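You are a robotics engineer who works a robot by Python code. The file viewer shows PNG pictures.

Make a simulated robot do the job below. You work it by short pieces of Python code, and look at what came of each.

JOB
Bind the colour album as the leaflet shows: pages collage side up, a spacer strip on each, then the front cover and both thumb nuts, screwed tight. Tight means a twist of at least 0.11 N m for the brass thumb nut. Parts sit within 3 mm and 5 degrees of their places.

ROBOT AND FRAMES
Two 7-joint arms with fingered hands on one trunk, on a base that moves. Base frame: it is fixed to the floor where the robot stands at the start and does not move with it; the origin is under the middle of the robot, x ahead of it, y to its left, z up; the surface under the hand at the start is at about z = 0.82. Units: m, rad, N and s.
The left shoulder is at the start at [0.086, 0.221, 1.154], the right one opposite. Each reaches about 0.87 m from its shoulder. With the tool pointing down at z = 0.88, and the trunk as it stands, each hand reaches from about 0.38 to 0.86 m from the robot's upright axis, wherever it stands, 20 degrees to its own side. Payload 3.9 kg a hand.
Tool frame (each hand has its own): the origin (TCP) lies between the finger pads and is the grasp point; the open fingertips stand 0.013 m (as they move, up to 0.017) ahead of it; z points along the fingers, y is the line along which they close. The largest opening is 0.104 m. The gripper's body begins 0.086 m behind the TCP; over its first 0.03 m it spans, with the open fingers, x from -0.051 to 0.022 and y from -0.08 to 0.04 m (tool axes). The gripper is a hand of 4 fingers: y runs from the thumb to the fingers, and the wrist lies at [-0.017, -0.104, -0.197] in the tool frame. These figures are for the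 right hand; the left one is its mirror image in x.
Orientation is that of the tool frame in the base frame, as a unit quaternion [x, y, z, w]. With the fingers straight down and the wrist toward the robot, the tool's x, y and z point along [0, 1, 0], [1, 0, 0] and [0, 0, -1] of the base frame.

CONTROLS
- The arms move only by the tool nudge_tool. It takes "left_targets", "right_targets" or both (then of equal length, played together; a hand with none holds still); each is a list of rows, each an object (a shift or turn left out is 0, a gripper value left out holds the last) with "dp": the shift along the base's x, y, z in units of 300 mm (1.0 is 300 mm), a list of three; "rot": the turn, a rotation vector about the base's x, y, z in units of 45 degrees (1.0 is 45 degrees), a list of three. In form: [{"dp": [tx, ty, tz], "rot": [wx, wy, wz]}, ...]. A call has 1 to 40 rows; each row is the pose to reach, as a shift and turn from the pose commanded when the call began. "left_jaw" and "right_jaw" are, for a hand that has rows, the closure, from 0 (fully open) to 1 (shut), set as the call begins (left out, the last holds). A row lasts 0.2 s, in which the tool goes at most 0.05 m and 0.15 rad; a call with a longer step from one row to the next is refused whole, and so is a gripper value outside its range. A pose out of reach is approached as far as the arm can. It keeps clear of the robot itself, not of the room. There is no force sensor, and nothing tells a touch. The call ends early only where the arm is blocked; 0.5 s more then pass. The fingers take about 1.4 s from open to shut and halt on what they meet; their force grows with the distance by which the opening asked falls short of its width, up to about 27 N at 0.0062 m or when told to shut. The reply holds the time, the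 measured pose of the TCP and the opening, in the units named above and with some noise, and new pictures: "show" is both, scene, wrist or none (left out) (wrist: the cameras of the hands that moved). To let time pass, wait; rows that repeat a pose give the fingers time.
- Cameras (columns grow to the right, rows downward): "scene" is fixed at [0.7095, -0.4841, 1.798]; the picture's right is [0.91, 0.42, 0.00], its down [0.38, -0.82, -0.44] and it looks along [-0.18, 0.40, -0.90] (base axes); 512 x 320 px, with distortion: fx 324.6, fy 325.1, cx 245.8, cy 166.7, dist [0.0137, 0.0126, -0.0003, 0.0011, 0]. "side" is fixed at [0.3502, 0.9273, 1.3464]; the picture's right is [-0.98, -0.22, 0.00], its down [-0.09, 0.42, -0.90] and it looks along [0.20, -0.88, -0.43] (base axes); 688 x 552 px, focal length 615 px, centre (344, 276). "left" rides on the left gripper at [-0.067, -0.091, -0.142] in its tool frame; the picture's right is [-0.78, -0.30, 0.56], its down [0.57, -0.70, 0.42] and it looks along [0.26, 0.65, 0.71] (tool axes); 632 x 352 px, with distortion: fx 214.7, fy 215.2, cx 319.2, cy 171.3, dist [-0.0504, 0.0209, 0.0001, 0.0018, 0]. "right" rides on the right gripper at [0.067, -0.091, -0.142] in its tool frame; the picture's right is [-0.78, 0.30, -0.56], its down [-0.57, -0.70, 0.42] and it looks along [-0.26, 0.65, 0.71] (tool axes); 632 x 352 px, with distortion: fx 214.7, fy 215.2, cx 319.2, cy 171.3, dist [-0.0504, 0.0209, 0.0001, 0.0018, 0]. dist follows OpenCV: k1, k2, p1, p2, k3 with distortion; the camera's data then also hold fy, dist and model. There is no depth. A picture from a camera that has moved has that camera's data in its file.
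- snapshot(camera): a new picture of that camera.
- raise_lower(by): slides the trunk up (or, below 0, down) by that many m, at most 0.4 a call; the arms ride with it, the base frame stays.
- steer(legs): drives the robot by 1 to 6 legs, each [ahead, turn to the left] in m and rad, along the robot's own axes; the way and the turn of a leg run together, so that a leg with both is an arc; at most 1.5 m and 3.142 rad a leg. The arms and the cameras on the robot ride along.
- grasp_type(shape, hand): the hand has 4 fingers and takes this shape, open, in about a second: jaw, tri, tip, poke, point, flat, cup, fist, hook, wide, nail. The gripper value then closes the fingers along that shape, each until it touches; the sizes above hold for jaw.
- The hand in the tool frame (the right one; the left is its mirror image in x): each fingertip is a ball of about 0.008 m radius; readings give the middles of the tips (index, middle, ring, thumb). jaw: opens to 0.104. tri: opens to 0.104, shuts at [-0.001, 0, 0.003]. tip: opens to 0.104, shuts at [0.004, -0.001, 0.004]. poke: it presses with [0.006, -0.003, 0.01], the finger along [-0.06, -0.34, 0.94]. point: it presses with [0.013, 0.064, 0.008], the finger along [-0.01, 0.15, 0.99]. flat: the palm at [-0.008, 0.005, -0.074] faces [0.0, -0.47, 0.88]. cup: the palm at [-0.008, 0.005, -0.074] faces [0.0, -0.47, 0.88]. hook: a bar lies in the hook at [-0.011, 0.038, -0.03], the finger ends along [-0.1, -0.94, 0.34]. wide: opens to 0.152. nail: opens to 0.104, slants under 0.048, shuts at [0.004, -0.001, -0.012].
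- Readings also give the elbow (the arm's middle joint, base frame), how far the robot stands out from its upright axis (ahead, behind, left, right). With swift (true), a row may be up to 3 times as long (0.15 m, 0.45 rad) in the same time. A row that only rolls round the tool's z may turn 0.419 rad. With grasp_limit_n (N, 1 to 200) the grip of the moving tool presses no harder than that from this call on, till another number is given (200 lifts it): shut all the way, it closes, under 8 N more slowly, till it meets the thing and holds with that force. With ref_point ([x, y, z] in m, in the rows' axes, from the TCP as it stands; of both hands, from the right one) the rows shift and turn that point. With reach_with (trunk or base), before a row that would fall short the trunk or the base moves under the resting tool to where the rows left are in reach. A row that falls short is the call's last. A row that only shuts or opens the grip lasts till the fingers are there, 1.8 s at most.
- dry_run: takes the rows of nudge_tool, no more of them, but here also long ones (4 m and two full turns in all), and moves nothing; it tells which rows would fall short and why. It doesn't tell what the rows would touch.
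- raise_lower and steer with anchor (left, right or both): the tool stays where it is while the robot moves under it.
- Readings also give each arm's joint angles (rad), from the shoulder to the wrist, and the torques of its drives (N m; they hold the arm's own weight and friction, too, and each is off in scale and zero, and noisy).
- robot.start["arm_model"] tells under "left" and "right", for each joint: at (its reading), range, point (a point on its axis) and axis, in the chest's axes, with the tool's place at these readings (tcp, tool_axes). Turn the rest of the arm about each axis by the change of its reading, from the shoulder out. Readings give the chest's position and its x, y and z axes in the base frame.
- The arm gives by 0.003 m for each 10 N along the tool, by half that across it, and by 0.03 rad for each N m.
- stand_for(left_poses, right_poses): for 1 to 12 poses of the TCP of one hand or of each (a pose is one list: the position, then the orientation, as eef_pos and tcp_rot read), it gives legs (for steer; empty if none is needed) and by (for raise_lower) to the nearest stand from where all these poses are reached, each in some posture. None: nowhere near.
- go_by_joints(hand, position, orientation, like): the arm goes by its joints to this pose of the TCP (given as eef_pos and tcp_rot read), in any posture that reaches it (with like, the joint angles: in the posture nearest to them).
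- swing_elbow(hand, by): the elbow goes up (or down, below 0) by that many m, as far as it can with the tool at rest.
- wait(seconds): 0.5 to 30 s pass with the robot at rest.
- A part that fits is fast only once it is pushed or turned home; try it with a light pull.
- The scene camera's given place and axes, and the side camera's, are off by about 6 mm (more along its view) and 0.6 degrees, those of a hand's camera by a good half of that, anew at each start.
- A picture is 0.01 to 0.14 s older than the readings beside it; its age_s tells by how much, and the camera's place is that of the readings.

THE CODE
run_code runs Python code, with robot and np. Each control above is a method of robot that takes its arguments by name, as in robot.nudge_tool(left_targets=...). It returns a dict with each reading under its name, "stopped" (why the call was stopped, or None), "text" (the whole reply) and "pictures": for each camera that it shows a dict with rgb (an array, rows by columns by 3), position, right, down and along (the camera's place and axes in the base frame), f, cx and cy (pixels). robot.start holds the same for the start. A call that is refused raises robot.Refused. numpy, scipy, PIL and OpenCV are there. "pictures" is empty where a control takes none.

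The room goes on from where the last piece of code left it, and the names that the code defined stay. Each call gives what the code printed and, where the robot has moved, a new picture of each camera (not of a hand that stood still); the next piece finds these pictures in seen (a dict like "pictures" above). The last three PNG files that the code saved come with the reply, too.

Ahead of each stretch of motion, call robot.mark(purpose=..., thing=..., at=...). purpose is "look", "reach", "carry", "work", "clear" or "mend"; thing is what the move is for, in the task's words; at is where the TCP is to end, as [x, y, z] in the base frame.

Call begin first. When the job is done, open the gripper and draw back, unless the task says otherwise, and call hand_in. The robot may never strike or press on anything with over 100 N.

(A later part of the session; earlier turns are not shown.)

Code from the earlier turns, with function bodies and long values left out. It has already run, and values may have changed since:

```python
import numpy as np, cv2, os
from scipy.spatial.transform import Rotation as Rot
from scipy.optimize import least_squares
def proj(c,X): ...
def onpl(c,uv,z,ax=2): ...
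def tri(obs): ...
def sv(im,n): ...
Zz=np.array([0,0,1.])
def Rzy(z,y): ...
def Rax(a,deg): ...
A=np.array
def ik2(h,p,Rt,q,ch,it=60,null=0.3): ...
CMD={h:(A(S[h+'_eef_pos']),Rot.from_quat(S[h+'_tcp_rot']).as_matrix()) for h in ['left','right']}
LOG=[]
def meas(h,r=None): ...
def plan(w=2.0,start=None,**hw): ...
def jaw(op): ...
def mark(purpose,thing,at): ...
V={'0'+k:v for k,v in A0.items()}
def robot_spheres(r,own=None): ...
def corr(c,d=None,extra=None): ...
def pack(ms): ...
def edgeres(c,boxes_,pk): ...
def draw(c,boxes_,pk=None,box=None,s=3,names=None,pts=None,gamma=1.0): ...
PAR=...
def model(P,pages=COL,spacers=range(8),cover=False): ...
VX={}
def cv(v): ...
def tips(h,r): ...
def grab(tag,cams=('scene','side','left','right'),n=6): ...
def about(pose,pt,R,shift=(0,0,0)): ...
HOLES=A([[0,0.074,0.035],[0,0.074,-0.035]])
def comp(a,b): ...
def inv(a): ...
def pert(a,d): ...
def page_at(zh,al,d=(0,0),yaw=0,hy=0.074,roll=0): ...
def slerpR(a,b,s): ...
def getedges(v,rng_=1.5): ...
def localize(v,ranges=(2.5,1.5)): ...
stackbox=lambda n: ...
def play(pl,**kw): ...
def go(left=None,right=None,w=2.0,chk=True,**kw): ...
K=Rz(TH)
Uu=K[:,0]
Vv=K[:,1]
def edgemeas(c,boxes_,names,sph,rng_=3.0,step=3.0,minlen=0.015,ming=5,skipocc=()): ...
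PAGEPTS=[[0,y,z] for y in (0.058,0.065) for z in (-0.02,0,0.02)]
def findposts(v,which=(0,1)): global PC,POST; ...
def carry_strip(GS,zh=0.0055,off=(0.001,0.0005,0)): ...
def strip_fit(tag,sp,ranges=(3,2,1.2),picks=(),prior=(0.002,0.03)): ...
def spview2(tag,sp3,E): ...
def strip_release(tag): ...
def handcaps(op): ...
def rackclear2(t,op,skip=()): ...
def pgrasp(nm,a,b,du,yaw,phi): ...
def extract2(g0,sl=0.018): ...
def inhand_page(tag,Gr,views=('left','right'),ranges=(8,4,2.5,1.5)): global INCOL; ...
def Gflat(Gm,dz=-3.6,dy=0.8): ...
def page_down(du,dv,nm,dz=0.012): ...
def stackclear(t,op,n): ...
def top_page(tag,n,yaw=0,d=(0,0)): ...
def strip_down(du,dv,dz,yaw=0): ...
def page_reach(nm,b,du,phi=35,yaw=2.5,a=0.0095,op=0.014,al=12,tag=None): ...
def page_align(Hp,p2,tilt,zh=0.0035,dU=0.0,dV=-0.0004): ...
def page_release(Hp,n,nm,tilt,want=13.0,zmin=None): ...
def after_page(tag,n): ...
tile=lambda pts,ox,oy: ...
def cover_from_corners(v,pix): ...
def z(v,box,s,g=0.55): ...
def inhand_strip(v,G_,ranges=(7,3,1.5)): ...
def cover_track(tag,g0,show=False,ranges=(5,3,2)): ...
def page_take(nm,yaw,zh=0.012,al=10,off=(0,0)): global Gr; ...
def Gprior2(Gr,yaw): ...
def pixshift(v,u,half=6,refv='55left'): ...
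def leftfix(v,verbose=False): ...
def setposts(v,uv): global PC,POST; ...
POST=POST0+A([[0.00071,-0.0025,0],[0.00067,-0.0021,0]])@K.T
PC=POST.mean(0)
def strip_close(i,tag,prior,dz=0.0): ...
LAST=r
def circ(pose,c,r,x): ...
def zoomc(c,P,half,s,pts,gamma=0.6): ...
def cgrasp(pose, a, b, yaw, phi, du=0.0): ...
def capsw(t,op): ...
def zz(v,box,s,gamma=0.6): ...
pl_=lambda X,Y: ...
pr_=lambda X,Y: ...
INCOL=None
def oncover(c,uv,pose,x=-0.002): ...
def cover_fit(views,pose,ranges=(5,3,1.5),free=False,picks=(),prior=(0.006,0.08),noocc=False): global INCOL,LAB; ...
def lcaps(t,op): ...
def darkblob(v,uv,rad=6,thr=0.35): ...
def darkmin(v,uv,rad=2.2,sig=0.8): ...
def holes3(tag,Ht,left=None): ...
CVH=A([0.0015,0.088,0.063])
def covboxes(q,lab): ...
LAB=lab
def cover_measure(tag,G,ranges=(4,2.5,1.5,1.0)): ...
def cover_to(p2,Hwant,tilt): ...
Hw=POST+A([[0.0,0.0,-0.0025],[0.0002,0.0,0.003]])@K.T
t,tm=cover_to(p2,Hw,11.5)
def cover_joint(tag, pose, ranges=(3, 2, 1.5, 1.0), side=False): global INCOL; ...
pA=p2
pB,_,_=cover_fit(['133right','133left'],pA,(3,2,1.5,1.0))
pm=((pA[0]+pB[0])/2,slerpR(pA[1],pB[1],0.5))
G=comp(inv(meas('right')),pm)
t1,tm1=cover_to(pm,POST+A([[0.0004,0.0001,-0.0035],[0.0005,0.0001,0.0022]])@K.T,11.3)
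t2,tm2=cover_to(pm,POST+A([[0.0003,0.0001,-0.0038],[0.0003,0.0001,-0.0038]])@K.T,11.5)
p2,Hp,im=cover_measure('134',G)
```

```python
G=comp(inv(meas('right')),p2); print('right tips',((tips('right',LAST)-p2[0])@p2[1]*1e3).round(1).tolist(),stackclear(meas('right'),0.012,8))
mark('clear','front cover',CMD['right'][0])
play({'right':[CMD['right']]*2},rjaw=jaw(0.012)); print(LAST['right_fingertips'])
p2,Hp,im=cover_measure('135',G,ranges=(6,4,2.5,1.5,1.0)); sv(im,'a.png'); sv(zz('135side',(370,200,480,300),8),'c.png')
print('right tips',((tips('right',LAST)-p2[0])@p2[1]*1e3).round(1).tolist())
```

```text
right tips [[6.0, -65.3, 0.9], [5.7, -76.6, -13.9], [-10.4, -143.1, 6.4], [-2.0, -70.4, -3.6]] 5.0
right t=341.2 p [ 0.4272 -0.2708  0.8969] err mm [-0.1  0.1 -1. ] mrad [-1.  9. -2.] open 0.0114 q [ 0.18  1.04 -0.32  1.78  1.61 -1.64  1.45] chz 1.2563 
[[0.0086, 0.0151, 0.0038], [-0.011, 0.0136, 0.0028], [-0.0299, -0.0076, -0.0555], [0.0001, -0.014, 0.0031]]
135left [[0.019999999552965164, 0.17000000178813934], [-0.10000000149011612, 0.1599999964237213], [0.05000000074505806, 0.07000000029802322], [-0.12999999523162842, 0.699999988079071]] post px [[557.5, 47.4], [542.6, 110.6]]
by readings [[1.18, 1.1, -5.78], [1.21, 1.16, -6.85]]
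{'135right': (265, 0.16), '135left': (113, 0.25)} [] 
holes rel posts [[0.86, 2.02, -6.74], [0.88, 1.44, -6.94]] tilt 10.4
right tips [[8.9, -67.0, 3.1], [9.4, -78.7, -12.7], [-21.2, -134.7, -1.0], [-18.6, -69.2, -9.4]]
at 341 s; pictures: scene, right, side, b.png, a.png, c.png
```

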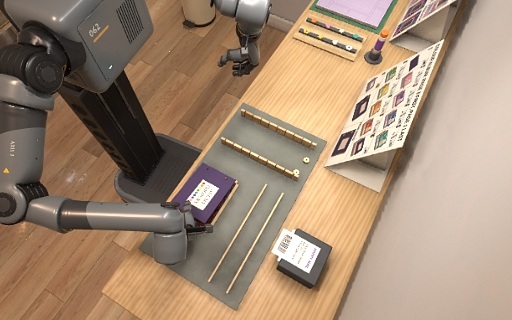

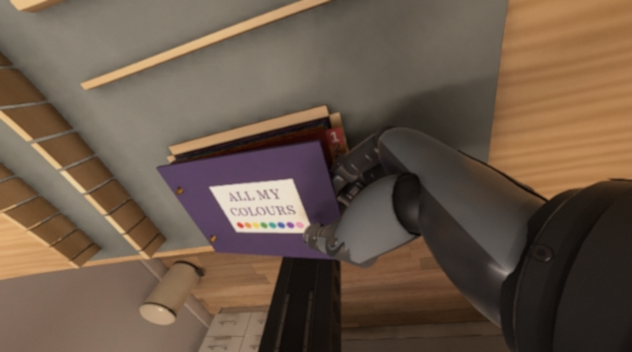

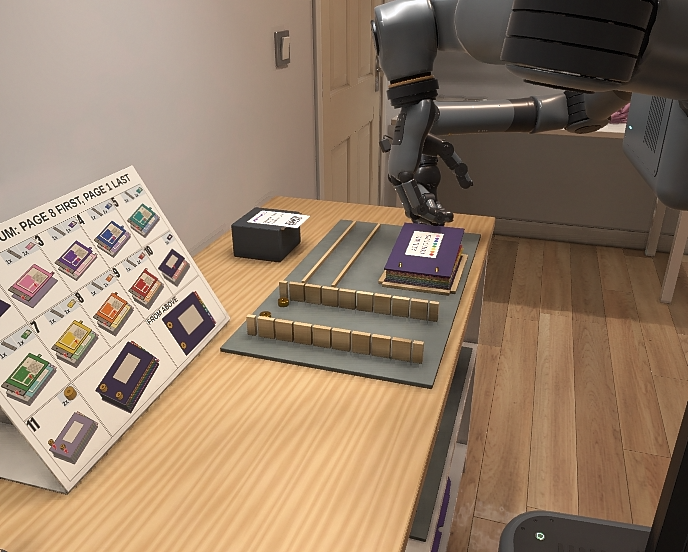

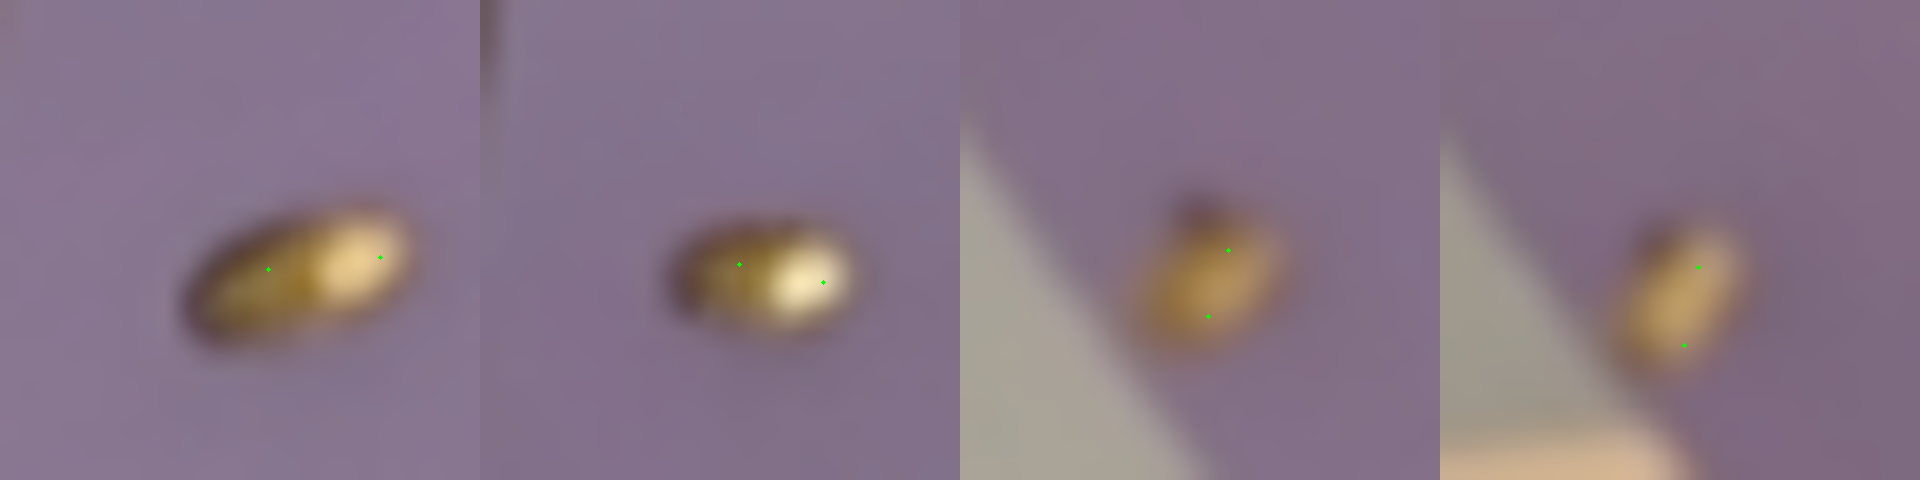

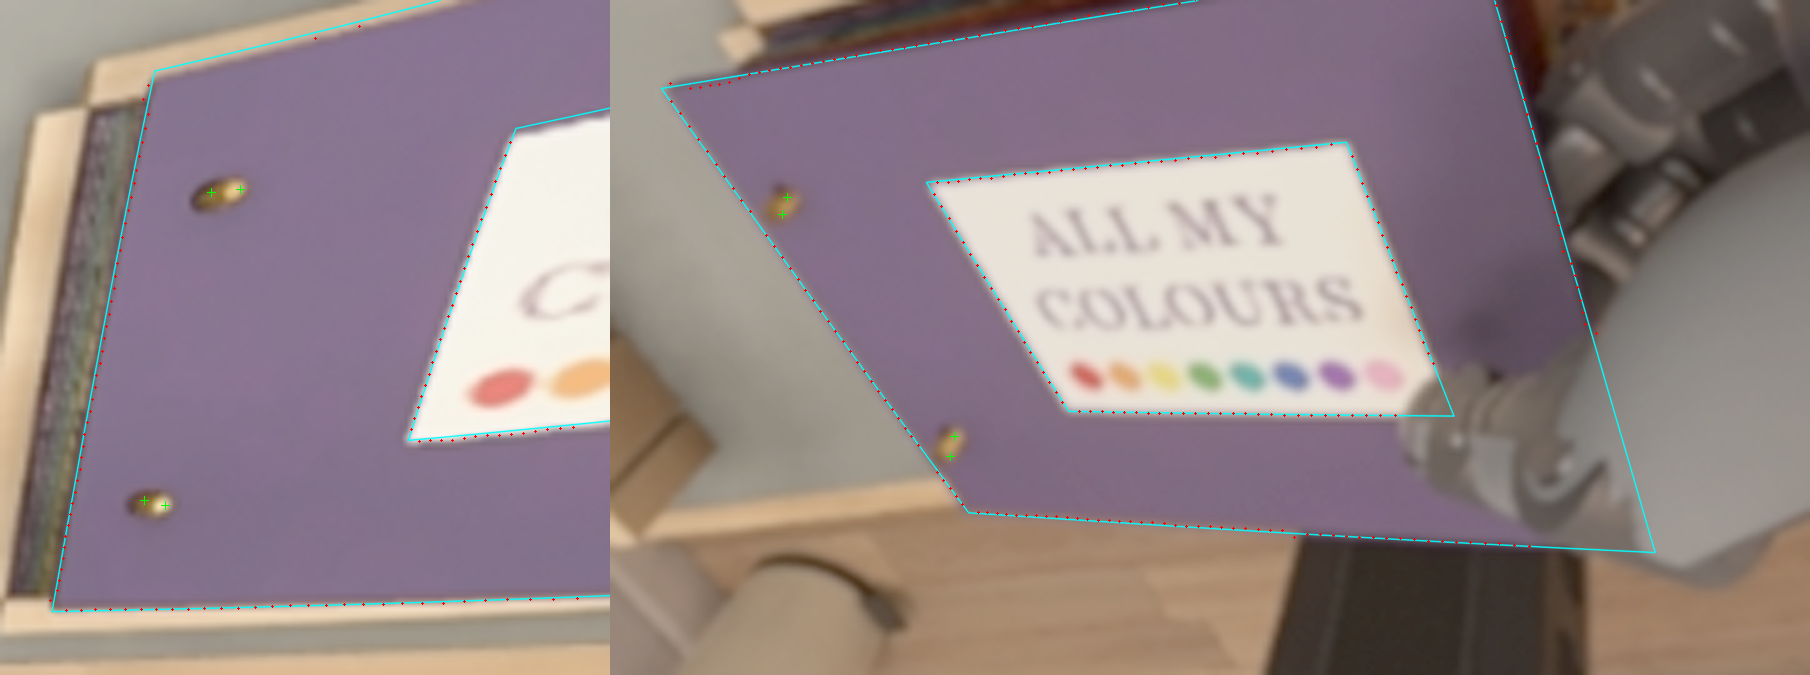

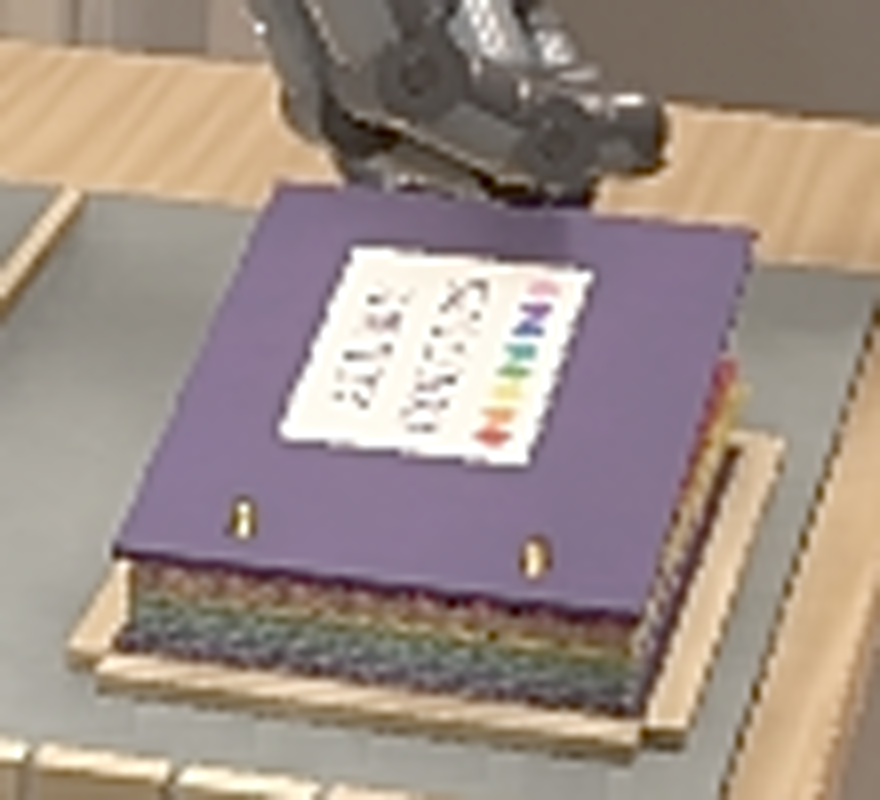

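```python
c0=CMD['right']; m=meas('right'); dz=m[0]-c0[0]
def idx(t): return (t[0]+dz+t[1]@A(LAST['right_fingertips'][0])-A([PC[0],PC[1],0]))@K
print(idx(c0))
for dv,rot in ((0.010,6),(0.016,10),(0.022,13),(0.028,16),(0.028,22),(0.034,22),(0.045,22)):
    best=None
    for d in np.arange(0.004,-0.03,-0.001):
        t=(c0[0]-dv*Vv+d*Zz,Rax(Uu,-rot)@c0[1])
        if stackclear((t[0]+dz,t[1]),0.012,8)<2.5: break
        best=(round(d,3),idx(t).round(4))
    print(dv,rot,best)
```

```text
[ 0.0045 -0.1385  0.8816]
0.01 6 (np.float64(-0.009), array([ 0.0045, -0.1501,  0.8723]))
0.016 10 (np.float64(-0.011), array([ 0.0045, -0.1572,  0.8702]))
0.022 13 (np.float64(-0.012), array([ 0.0045, -0.164 ,  0.8691]))
0.028 16 (np.float64(-0.023), array([ 0.0045, -0.1708,  0.8581]))
0.028 22 (np.float64(-0.024), array([ 0.0045, -0.1725,  0.8573]))
0.034 22 (np.float64(-0.025), array([ 0.0045, -0.1785,  0.8563]))
0.045 22 (np.float64(-0.029), array([ 0.0045, -0.1895,  0.8523]))
at 341 s; pictures: none, as the robot has not moved
```

```python
W=lambda dv,rot,d,vp:(c0[0]-dv*Vv+d*Zz,Rax(Uu,-rot)@c0[1],vp,0.06)
Rw=[W(0.010,6,-0.007,0.005),W(0.018,10,-0.009,0.004),W(0.025,13,-0.011,0.004),W(0.030,15,-0.017,0.004),W(0.040,15,-0.015,0.008),W(0.052,13,-0.002,0.012)]
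pl=plan(right=Rw,w=1); cl=[stackclear((t[0]+dz,t[1]),0.012,8) for t in pl['right']]; print(cl); assert min(cl)>3
mark('clear','front cover',Rw[-1][0]); go(right=Rw,w=1)
grab('136',('left','right','side'),6); leftfix('136left',True)
pose=page_at(0.8615,0)
V['136right']['occ']={'stack':stackbox(9)}; localize('136right')
p2,E,_=cover_fit(['136right','136left'],pose,(5,3,2,1.2)); Hp=p2[0]+HOLES@p2[1].T; Ht=p2[0]+(HOLES-[CVH[0],0,0])@p2[1].T
print('holes rel posts',((Hp-POST)@K*1e3).round(2).tolist(),'tilt %.1f'%np.degrees(np.arcsin(-p2[1][2,1])))
sv(np.hstack([draw(cv('136left'),covboxes(p2,LAB),E['136left'],box=(500,10,632,145),s=5,pts=np.r_[Ht,POST],gamma=0.6),draw(cv('136right'),covboxes(p2,LAB),E['136right'],box=(85,130,345,265+34),s=4,pts=np.r_[Ht,POST],gamma=0.6)[:675]]),'a.png'); sv(zz('136side',(370,220,480,300),10),'c.png')
```

```text
[4.5, 4.6, 5.5, 5.6, 5.4, 4.9, 5.2, 5.4, 5.7, 9.8, 15.1, 24.3, 29.4]
right t=344.2 p [ 0.4226 -0.324   0.8953] err mm [ 0.1 -1.3 -0.6] mrad [-4.  3. -7.] open 0.0112 q [ 0.19  1.14 -0.35  1.81  1.5  -1.68  1.51] chz 1.2563 
136left [[-0.09000000357627869, 0.05000000074505806], [-0.1899999976158142, 0.11999999731779099], [-0.05000000074505806, 0.03999999910593033], [-0.1599999964237213, 0.1599999964237213]] post px [[557.4, 47.3], [542.5, 110.5]]
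{'136right': (321, 0.16), '136left': (145, 0.17)} [] 
holes rel posts [[0.68, 1.5, -9.55], [0.71, 1.57, -9.66]] tilt 0.1
at 344 s; pictures: scene, right, side, a.png, c.png
```

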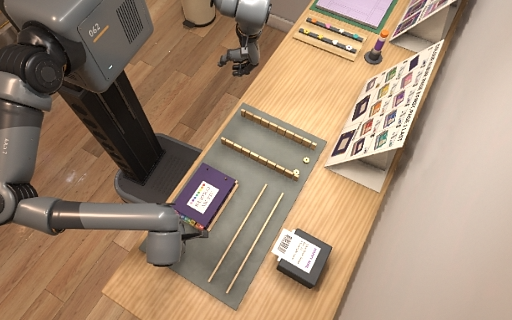

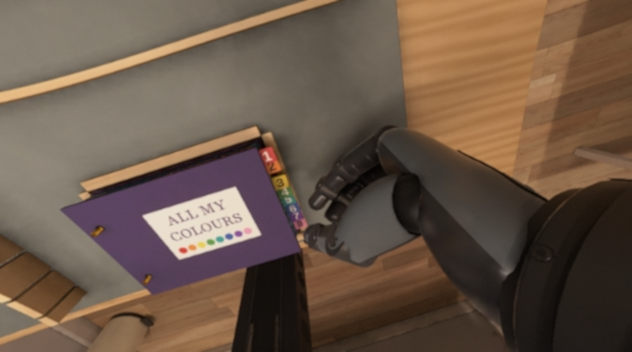

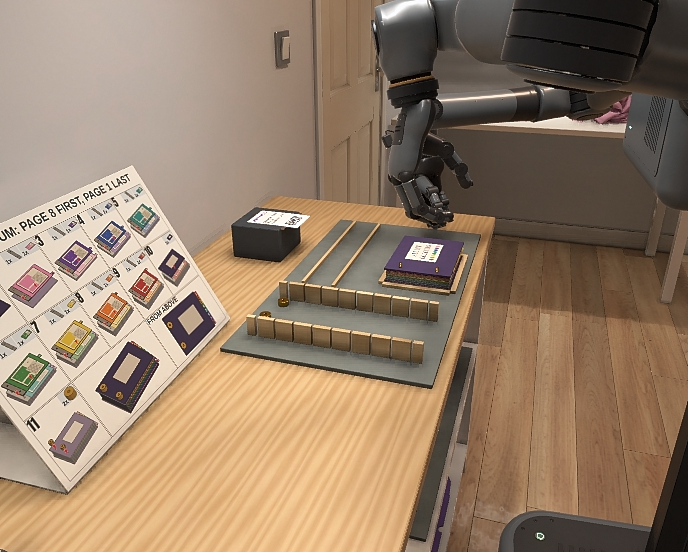

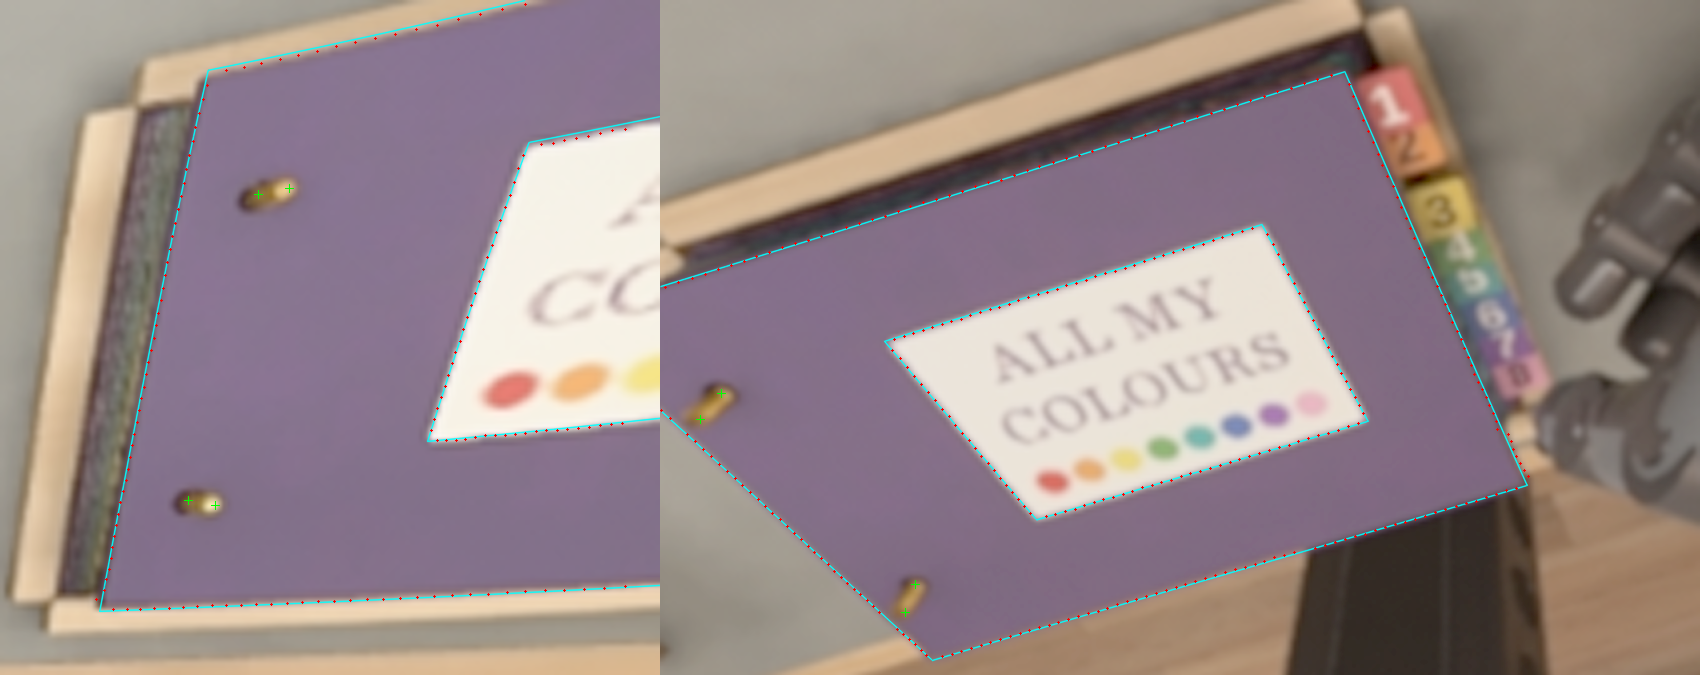

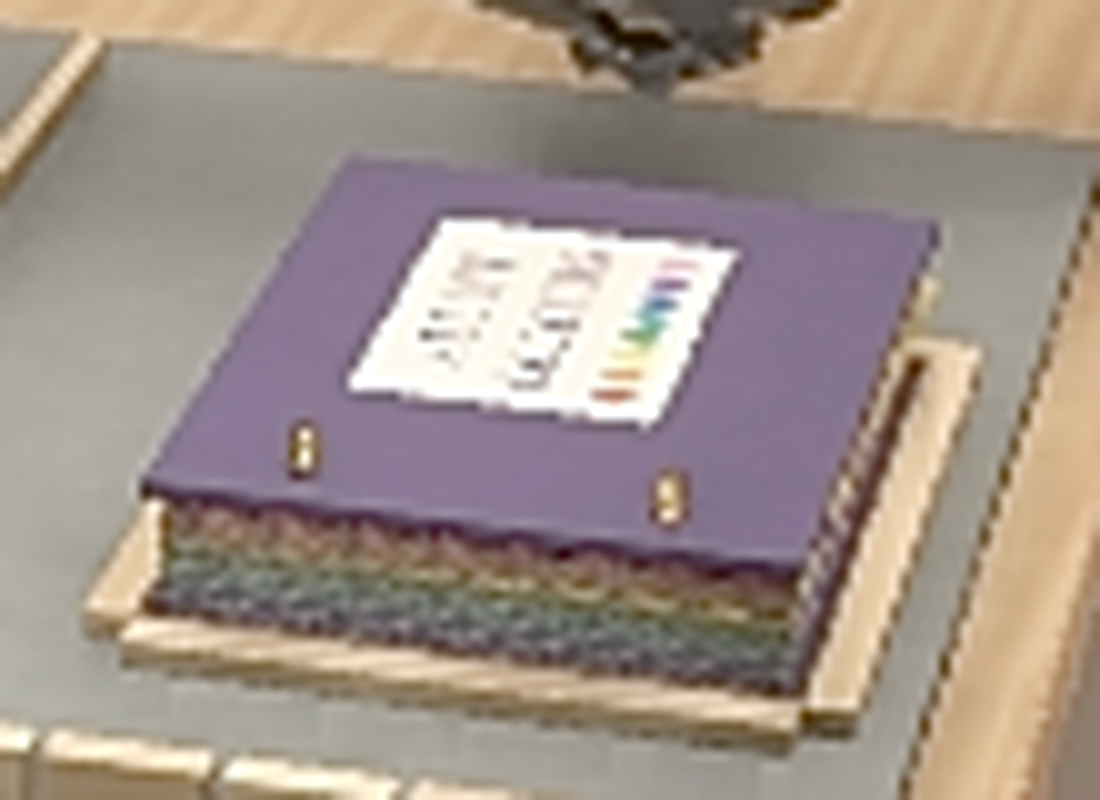

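```python
N0=A([[0.684,0.055,0.833],[0.671,0.0,0.833]])
grab('137',('side','scene'),10)
def stack_avg(vs): 
    q=dict(V[vs[0]]); q['rgb']=np.mean([V[v]['rgb'].astype(np.float32) for v in vs],0); return q
V['nl']=stack_avg(['126left','127left','128left']); VX['nl']=VX['126left']
rows=[]
for i in (0,1):
    rows.append(np.hstack([zoomc(cv(v),N0[i],16,12,None,0.7) for v in ('nl','126right','128right','137side','137scene')]))
sv(np.vstack(rows),'a.png')
for v in ('nl','126right','128right','137side','137scene'): print(v,proj(cv(v),N0).astype(int)-16,cv(v)['position'])
cand=[]
for k in V:
    c=V[k]
    if c['cam'] in('left','right'):
        u=proj(cv(k),N0); d=np.linalg.norm(c['position']-N0[0])
        if (u[:,0]>20).all() and (u[:,0]<610).all() and (u[:,1]>10).all() and (u[:,1]<340).all() and ((N0[0]-c['position'])@c['along']>0.05): cand.append((round(d,3),k))
print(sorted(cand)[:15])
```

```text
nl [[267  26]
 [301   9]] [ 0.5349 -0.0559  1.1546]
126right [[336  24]
 [370  23]] [ 0.5253 -0.15    1.0829]
128right [[346  20]
 [382  18]] [ 0.5241 -0.1364  1.086 ]
137side [[249 299]
 [266 285]] [0.3516 0.9324 1.3426]
137scene [[289 143]
 [280 155]] [ 0.7097 -0.4831  1.8005]
[(np.float64(0.301), '75right'), (np.float64(0.311), '28right'), (np.float64(0.312), '14right'), (np.float64(0.312), '29right'), (np.float64(0.313), '15right'), (np.float64(0.32), '36right'), (np.float64(0.322), '25right'), (np.float64(0.326), '31right'), (np.float64(0.334), '27right'), (np.float64(0.34), '16right'), (np.float64(0.341), '24right'), (np.float64(0.341), '64right'), (np.float64(0.342), '99right'), (np.float64(0.344), '30right'), (np.float64(0.352), '23right')]
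at 344 s; pictures: a.png
```

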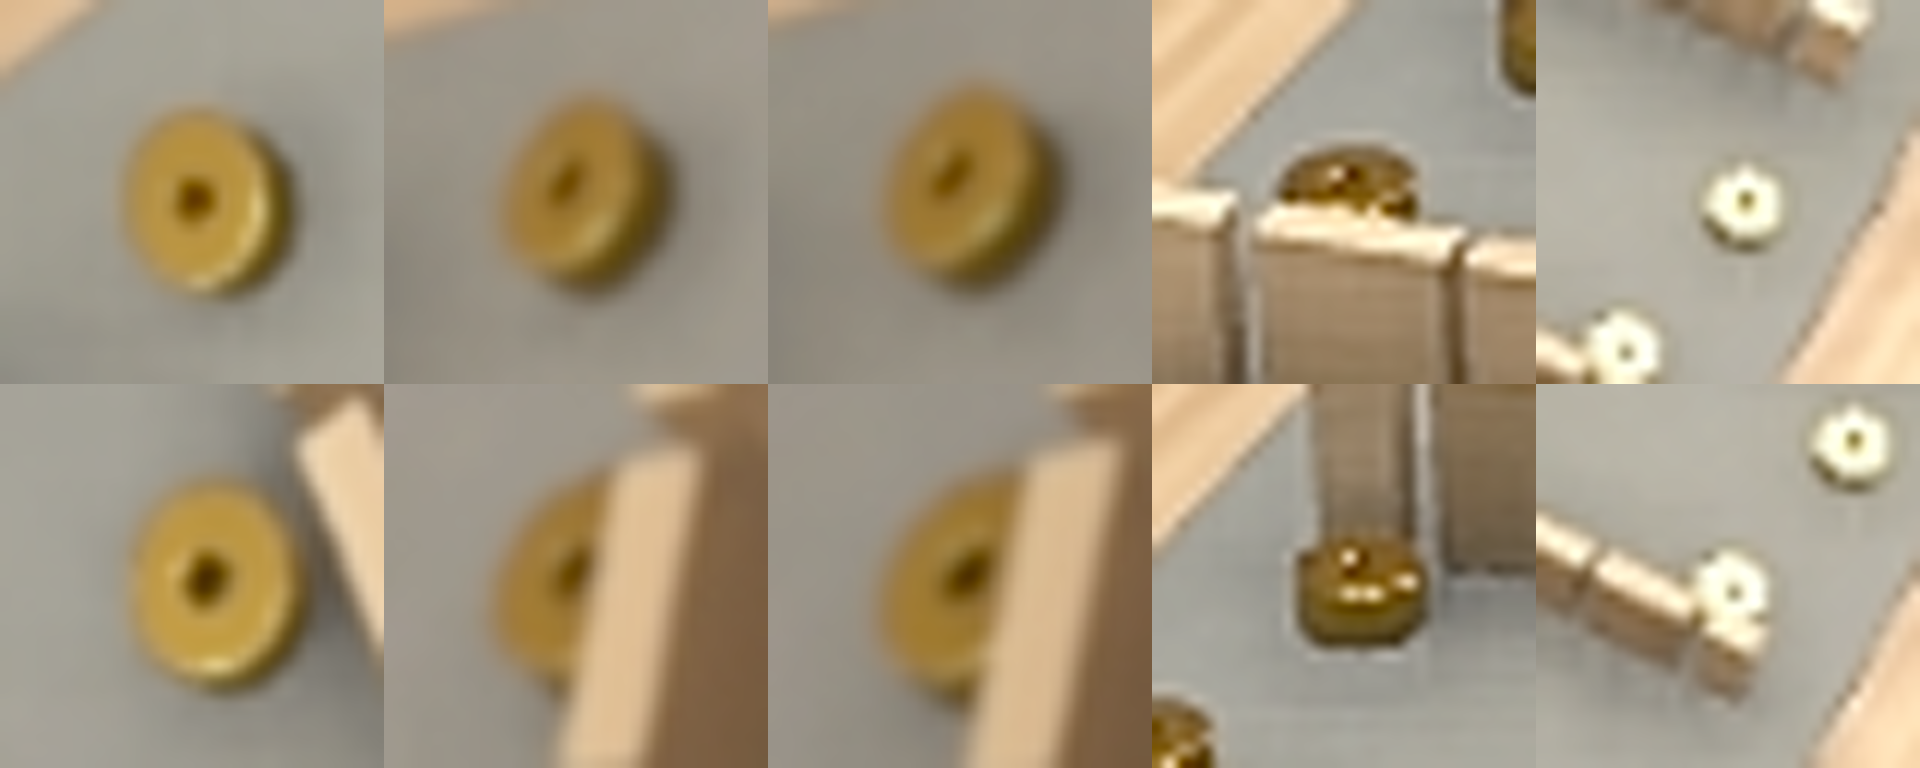

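```python
obs=[{'nl':(282.75,42.0),'126right':(350.67,38.58),'137side':(265.2,313.1),'137scene':(306.0,159.2)},{'nl':(317.6,24.75),'128right':(398,33.6),'137side':(282.8,299.2),'137scene':(296,171.8)}]
NT=[]
for o in obs:
    s=least_squares(lambda P:np.concatenate([proj(cv(v),P)[0]-u for v,u in o.items()]),N0[0],x_scale=0.001); NT.append(s.x); print(s.x,s.fun.round(1))
NT=A(NT); th=np.linspace(0,2*np.pi,17)[:-1]
def nutpts(top,r,h): c=np.c_[r*np.cos(th),r*np.sin(th),0*th]; return np.r_[top+c,top+c-[0,0,h],[top]]
rows=[]
for i in (0,1):
    rows.append(np.hstack([zoomc(cv(v),N0[i],16,12,nutpts(NT[i],0.010,NT[i][2]-0.8277),0.7) for v in ('nl','126right','128right','137side','137scene')]))
sv(np.vstack(rows),'a.png')
B=model(PAR,[],[]); print({k:((B[k][0]-NT[1])@K*1e3).round(1) for k in ('rackR','rackL')},((NT[0]-NT[1])@K*1e3))
sv(np.hstack([draw(cv('nl'),{k:B[k] for k in ('rackR','rackL','mat')},None,box=(220,0,380,100),s=6),draw(cv('137side'),{k:B[k] for k in ('rackR','rackL','mat')},None,box=(220,260,350,360),s=6)]),'b.png')
sv(zz('137side',(0,155,240,500),4,0.9),'c.png')
```

```text
[0.6844 0.0548 0.8371] [-0.2  0.   0.2  0.2 -0.1 -0.2  0.1  0.1]
[ 0.6704 -0.001   0.837 ] [-0.  -0.1  0.1  0.1 -0.  -0.   0.1 -0.3]
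{'rackR': array([-130.9,  -22.5,    5.9]), 'rackL': array([-130.9,  108.5,    5.9])} [ 8.9229 56.8753  0.1524]
Traceback (most recent call last):
  File "code233", line 12, in <module>
    sv(np.hstack([draw(cv('nl'),{k:B[k] for k in ('rackR','rackL','mat')},None,box=(220,0,380,100),s=6),draw(cv('137side'),{k:B[k] for k in ('rackR','rackL','mat')},None,box=(220,260,350,360),s=6)]),'b.png')
    ~~^^^^^^^^^^^^^^^^^^^^^^^^^^^^^^^^^^^^^^^^^^^^^^^^^^^^^^^^^^^^^^^^^^^^^^^^^^^^^^^^^^^^^^^^^^^^^^^^^^^^^^^^^^^^^^^^^^^^^^^^^^^^^^^^^^^^^^^^^^^^^^^^^^^^^^^^^^^^^^^^^^^^^^^^^^^^^^^^^^^^^^^^^^^^^^^^^^^^^^^^^
  File "code4", line 20, in sv
    def sv(im,n): Image.fromarray(im).save(n)
                  ~~~~~~~~~~~~~~~^^^^
TypeError: Cannot handle this data type: (1, 1, 3), <f4
at 344 s; pictures: a.png
```

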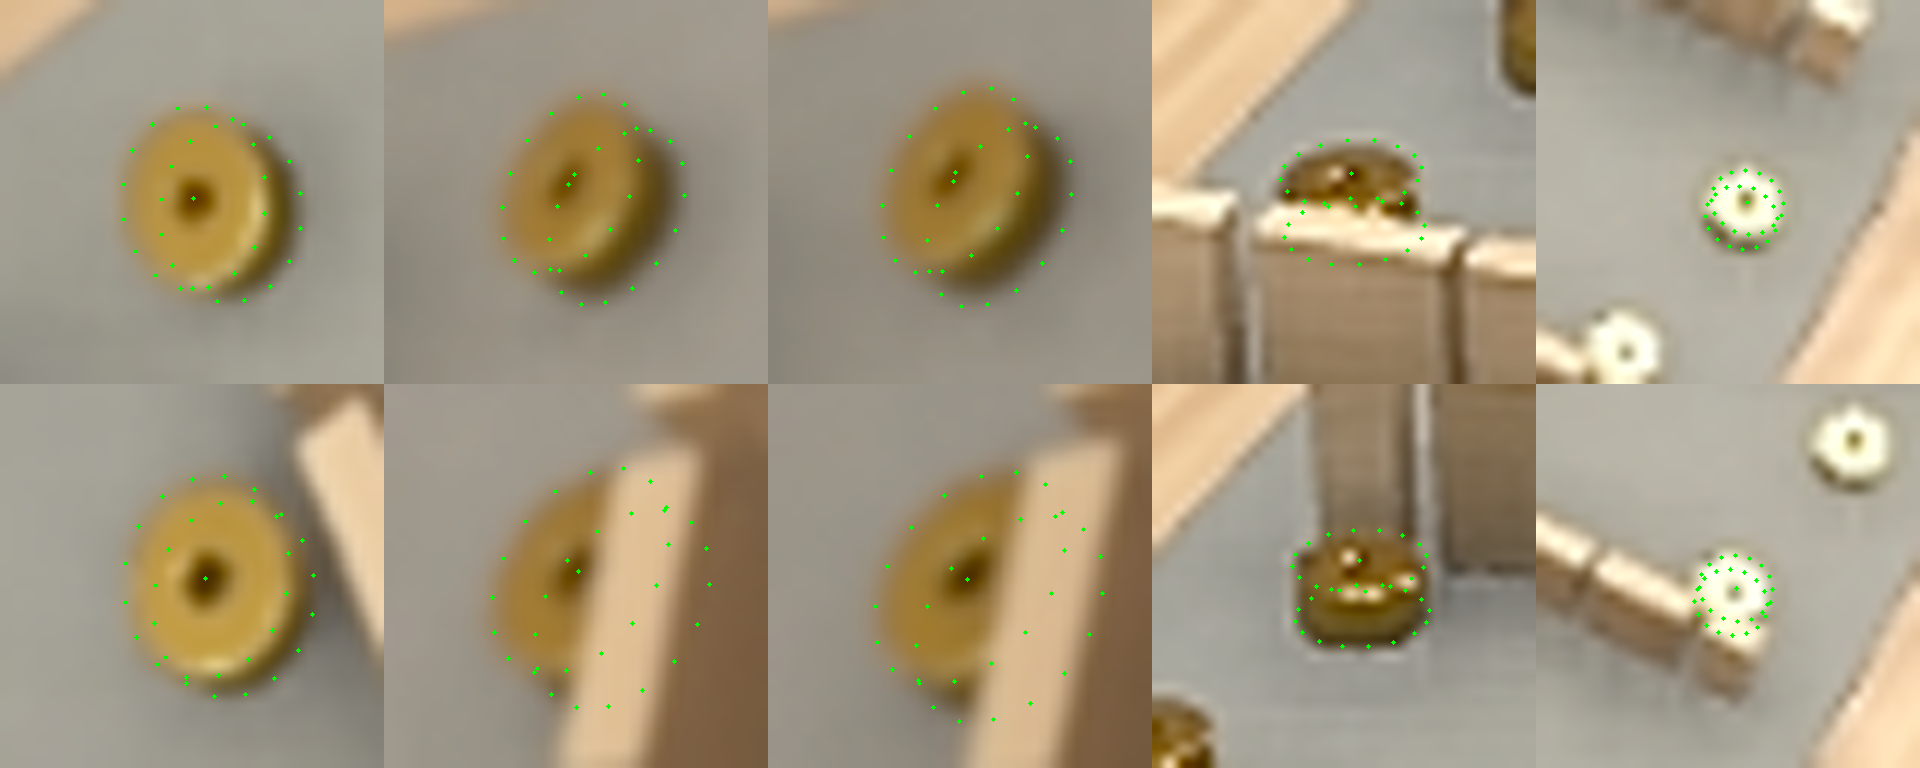

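```python
V['nl']['rgb']=V['nl']['rgb'].round().astype(np.uint8)
sv(np.hstack([draw(cv('nl'),{k:B[k] for k in ('rackR','rackL','mat')},None,box=(220,0,380,100),s=6),draw(cv('137side'),{k:B[k] for k in ('rackR','rackL','mat')},None,box=(220,260,350,360),s=6)]),'b.png')
sv(np.hstack([zz('137side',(0,290,240,500),4,0.9),cv2.resize(zz('nl',(0,0,270,135),5,0.9),(1680,840))[:,:1000]]),'c.png')
for r in LOG:
    if r['right_shape']=='nail': print(r['t'],r['right_opening'],r['right_fingertips'],np.round(r['right_eef_pos'],4))
```

```text
67.4 0.0324 [[0.0096, 0.0224, -0.0115], [-0.0106, -0.0046, -0.0466], [-0.0302, -0.0069, -0.0543], [0.0016, -0.0268, -0.0133]] [ 0.6168 -0.1099  0.8582]
69.8 0.0255 [[0.0088, 0.0183, -0.0123], [-0.0115, -0.0024, -0.0448], [-0.0302, -0.0069, -0.0543], [0.0011, -0.0221, -0.0143]] [ 0.6215 -0.0987  0.8331]
72.0 0.0069 [[0.0079, 0.007, -0.011], [-0.0111, -0.003, -0.0508], [-0.0291, -0.0067, -0.0603], [0.0009, -0.017, -0.0139]] [ 0.6219 -0.0989  0.8336]
73.7 0.0306 [[0.009, 0.0222, -0.0113], [-0.011, -0.0032, -0.0465], [-0.0294, -0.0071, -0.0541], [0.0014, -0.0243, -0.0137]] [ 0.621  -0.1206  0.8649]
at 344 s; pictures: b.png, c.png
```

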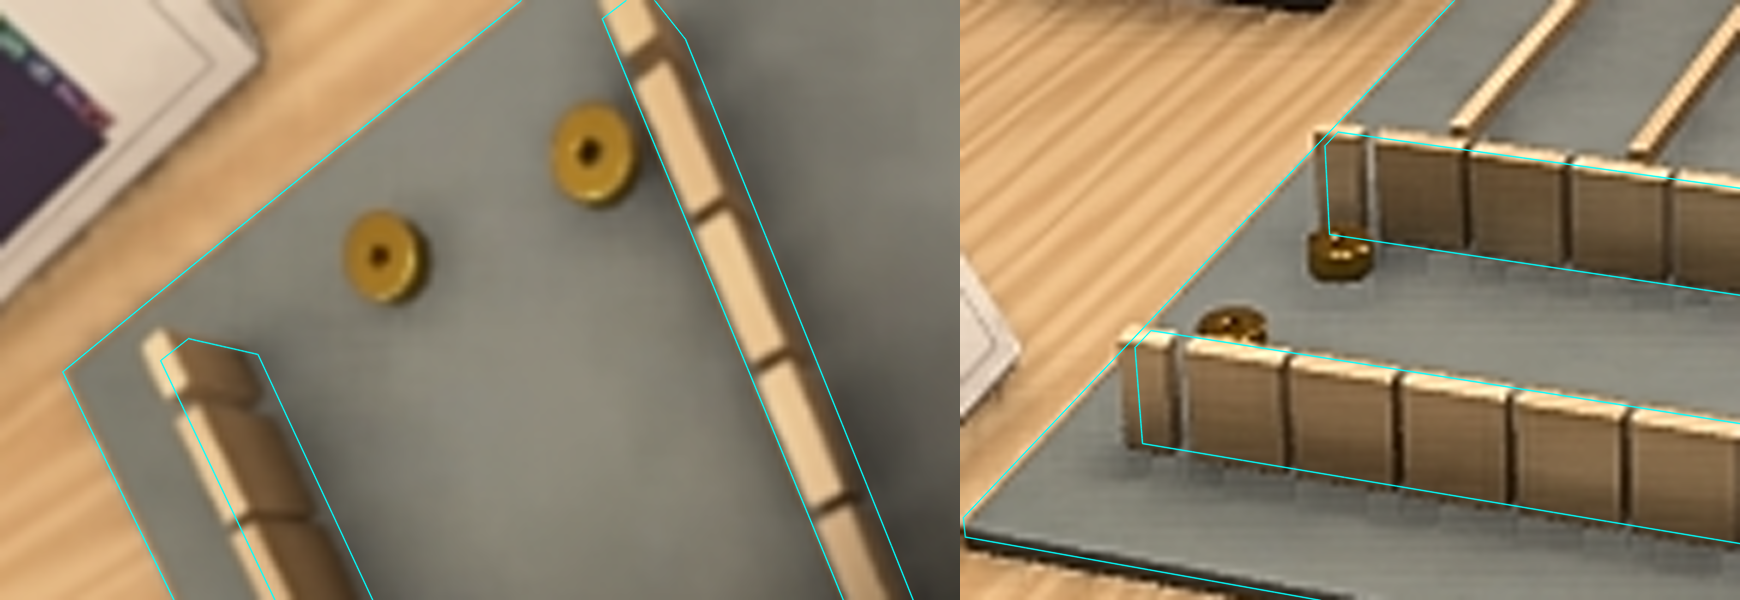

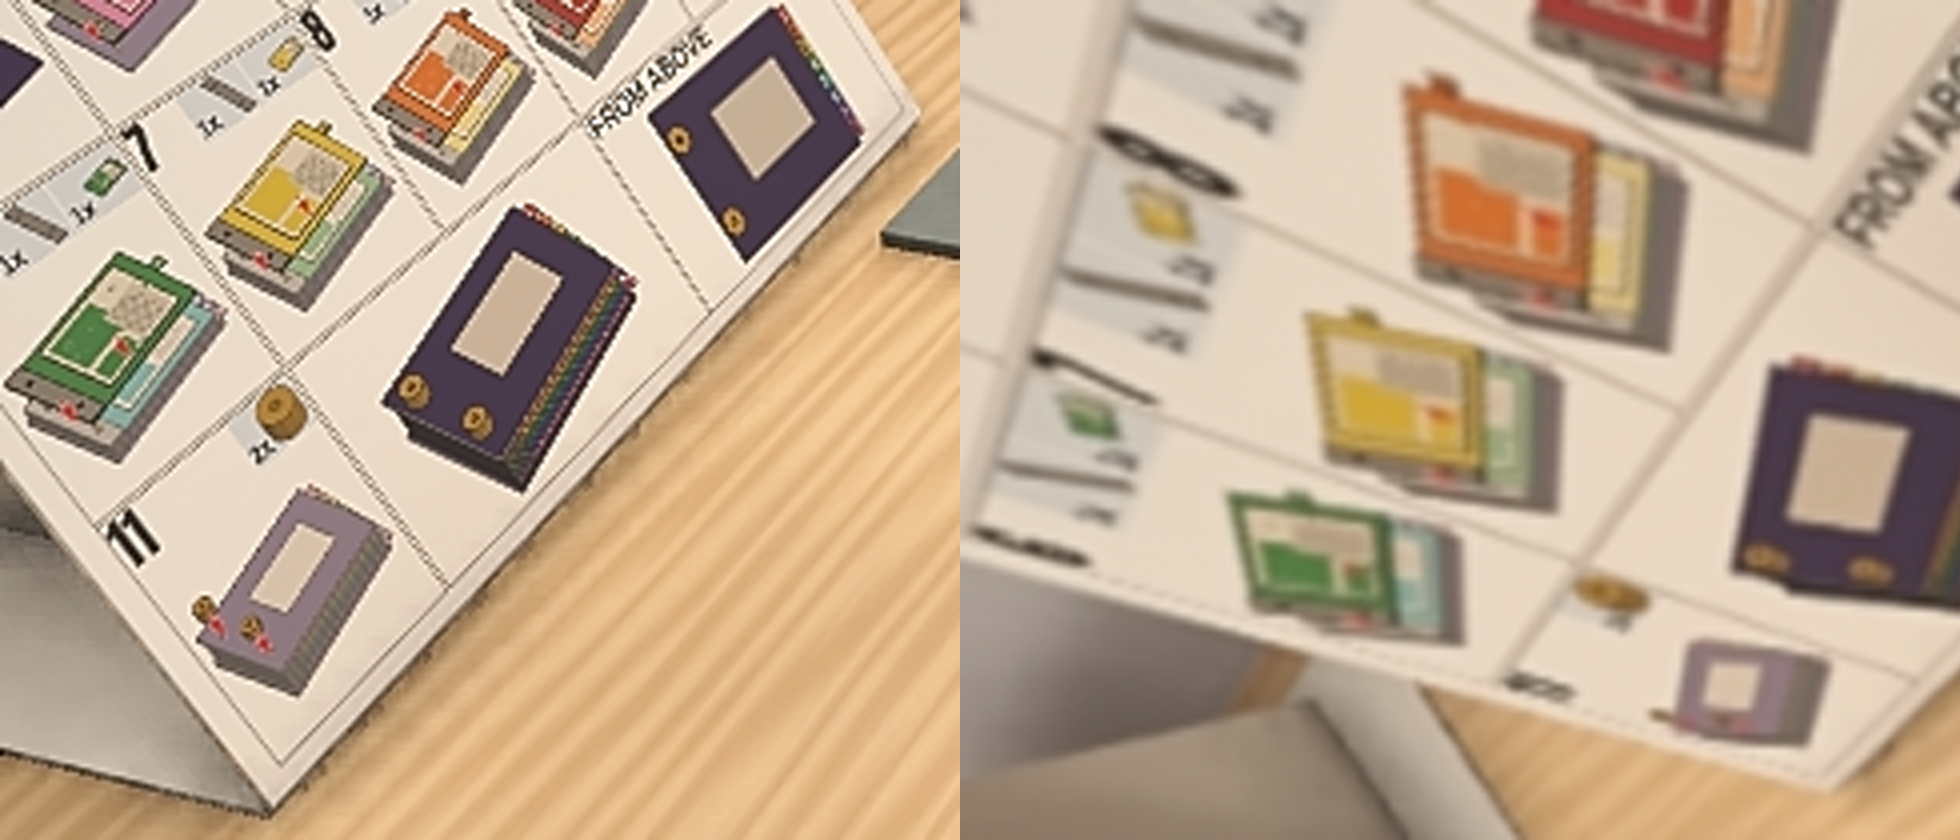

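```python
for v,us in (('nl',[(262,10),(140,126)]),('137side',[(229,318),(68,493)])): print(v,[onpl(cv(v),A(u,float),0.8215) for u in us])
print(tri([(cv('137side'),A([133.,166])),(cv('137scene'),A([398.,144]))]))
sv(zz('137scene',(260,20,470,210),6,0.9),'a.png')
Rpsi=lambda psi:Rzy(-Zz,A([np.cos(np.radians(psi)),np.sin(np.radians(psi)),0]))
ch=A(LAST['chest position'])
for i in (0,1):
    for sgn in (1,-1):
        q=A([0.21,0.82,-0.52,2.08,1.24,-1.25,-0.76])
        for psi in range(90,90+sgn*260,sgn*20):
            q,e,m,P=ik2('right',POST[i]+[0,0,0.004],Rpsi(psi),q,ch,null=0.1)
            print(i,psi,q.round(2),round(e,4),round(m,2),P[3].round(2))
            if e>0.01: break
```

```text
nl [array([[0.7484, 0.0643, 0.8215]]), array([[0.7779, 0.4805, 0.8215]])]
137side [array([[0.7501, 0.0585, 0.8215]]), array([[0.7737, 0.4829, 0.8215]])]
(array([0.8894, 0.0578, 1.0824]), [array([1.4, 0.6]), array([ 1. , -0.2])])
0 90 [ 0.35  0.81 -0.55  1.93  1.36 -1.28 -0.86] 0.0 0.59 [ 0.19 -0.41  1.07]
0 110 [ 0.52  0.83 -0.67  1.79  1.56 -1.4  -1.18] 0.0 0.61 [ 0.23 -0.41  1.09]
0 130 [ 0.71  0.83 -0.84  1.67  1.71 -1.51 -1.48] 0.0 0.5 [ 0.27 -0.4   1.12]
0 150 [ 0.9   0.81 -1.05  1.57  1.82 -1.6  -1.77] 0.0 0.41 [ 0.3  -0.38  1.15]
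0 170 [ 1.09  0.77 -1.28  1.51  1.89 -1.65 -2.05] 0.0 0.36 [ 0.33 -0.35  1.19]
0 190 [ 1.25  0.71 -1.49  1.5   1.92 -1.67 -2.32] 0.0 0.34 [ 0.35 -0.33  1.22]
0 210 [ 1.37  0.66 -1.66  1.55  1.88 -1.66 -2.56] 0.0 0.34 [ 0.36 -0.31  1.24]
0 230 [ 1.46  0.64 -1.78  1.64  1.78 -1.64 -2.78] 0.0 0.23 [ 0.37 -0.29  1.26]
0 250 [ 1.54  0.63 -1.89  1.77  1.64 -1.59 -2.97] 0.0 0.04 [ 0.37 -0.29  1.28]
0 270 [ 1.7   0.6  -2.09  1.9   1.53 -1.42 -3.  ] 0.1309 0.0 [ 0.37 -0.27  1.32]
0 90 [ 0.35  0.81 -0.55  1.93  1.36 -1.28 -0.86] 0.0 0.59 [ 0.19 -0.41  1.07]
0 70 [ 0.24  0.83 -0.55  2.05  1.12 -1.12 -0.48] 0.0 0.46 [ 0.16 -0.42  1.06]
0 50 [ 0.13  0.79 -0.56  2.13  0.78 -1.07 -0.07] 0.0 0.38 [ 0.13 -0.42  1.05]
0 30 [ 0.05  0.68 -0.58  2.17  0.4  -1.14  0.31] 0.0 0.35 [ 0.11 -0.39  1.02]
0 10 [-0.    0.53 -0.61  2.15  0.07 -1.27  0.62] 0.0 0.37 [ 0.09 -0.35  1.  ]
0 -10 [-0.01  0.36 -0.64  2.08 -0.21 -1.43  0.89] 0.0 0.43 [ 0.09 -0.31  0.98]
0 -30 [-0.01  0.18 -0.63  1.98 -0.45 -1.59  1.1 ] 0.0 0.41 [ 0.09 -0.26  0.97]
0 -50 [ 0.02 -0.02 -0.58  1.83 -0.65 -1.73  1.3 ] 0.0 0.28 [ 0.1  -0.2   0.97]
0 -70 [ 0.08 -0.17 -0.49  1.68 -0.78 -1.87  1.54] 0.0 0.14 [ 0.12 -0.16  0.98]
0 -90 [ 0.18 -0.28 -0.38  1.53 -0.83 -2.01  1.79] 0.0006 0.0 [ 0.14 -0.13  0.99]
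0 -110 [ 0.3  -0.4  -0.14  1.37 -0.95 -2.01  2.02] 0.1032 0.0 [ 0.17 -0.1   1.01]
1 90 [ 0.16  0.88 -0.53  2.18  1.28 -1.24 -0.78] 0.0 0.34 [ 0.14 -0.43  1.07]
1 110 [ 0.34  0.91 -0.63  2.07  1.5  -1.35 -1.08] 0.0 0.45 [ 0.18 -0.43  1.09]
1 130 [ 0.54  0.92 -0.79  1.96  1.65 -1.46 -1.36] 0.0 0.55 [ 0.22 -0.43  1.11]
1 150 [ 0.75  0.91 -0.99  1.88  1.76 -1.55 -1.62] 0.0 0.46 [ 0.27 -0.41  1.14]
1 170 [ 0.96  0.88 -1.22  1.83  1.83 -1.6  -1.88] 0.0 0.41 [ 0.3  -0.39  1.17]
1 190 [ 1.16  0.83 -1.44  1.82  1.86 -1.62 -2.13] 0.0 0.38 [ 0.33 -0.37  1.21]
1 210 [ 1.32  0.77 -1.63  1.85  1.84 -1.62 -2.37] 0.0 0.39 [ 0.35 -0.34  1.24]
1 230 [ 1.44  0.72 -1.78  1.91  1.76 -1.6  -2.58] 0.0 0.4 [ 0.36 -0.32  1.26]
1 250 [ 1.54  0.68 -1.91  2.01  1.63 -1.57 -2.77] 0.0 0.23 [ 0.37 -0.3   1.28]
1 270 [ 1.64  0.65 -2.04  2.12  1.46 -1.5  -2.94] 0.0 0.06 [ 0.37 -0.28  1.31]
1 290 [ 1.92  0.49 -2.32  2.23  1.36 -1.2  -3.  ] 0.033 0.0 [ 0.37 -0.22  1.37]
1 90 [ 0.16  0.88 -0.53  2.18  1.28 -1.24 -0.78] 0.0 0.34 [ 0.14 -0.43  1.07]
1 70 [ 0.02  0.86 -0.51  2.27  1.   -1.12 -0.42] 0.0 0.24 [ 0.1  -0.43  1.06]
1 50 [-0.1   0.76 -0.52  2.33  0.63 -1.11 -0.06] 0.0 0.18 [ 0.07 -0.41  1.04]
1 30 [-0.2   0.6  -0.56  2.34  0.24 -1.18  0.25] 0.0 0.17 [ 0.03 -0.37  1.01]
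1 10 [-0.27  0.4  -0.62  2.31 -0.13 -1.28  0.5 ] 0.0 0.21 [ 0.01 -0.32  0.99]
1 -10 [-0.3   0.22 -0.66  2.23 -0.44 -1.39  0.75] 0.0 0.29 [ 0.   -0.27  0.98]
1 -30 [-0.28  0.07 -0.69  2.12 -0.68 -1.53  1.01] 0.0 0.39 [ 0.01 -0.22  0.97]
1 -50 [-0.24 -0.07 -0.67  1.99 -0.84 -1.69  1.27] 0.0 0.32 [ 0.03 -0.18  0.97]
1 -70 [-0.17 -0.19 -0.62  1.86 -0.93 -1.86  1.52] 0.0 0.15 [ 0.05 -0.15  0.98]
1 -90 [-0.08 -0.31 -0.52  1.73 -0.97 -2.01  1.77] 0.0012 0.0 [ 0.08 -0.12  0.98]
1 -110 [ 0.   -0.4  -0.34  1.6  -1.04 -2.01  2.  ] 0.1429 0.0 [ 0.1  -0.1   0.99]
at 344 s; pictures: a.png
```

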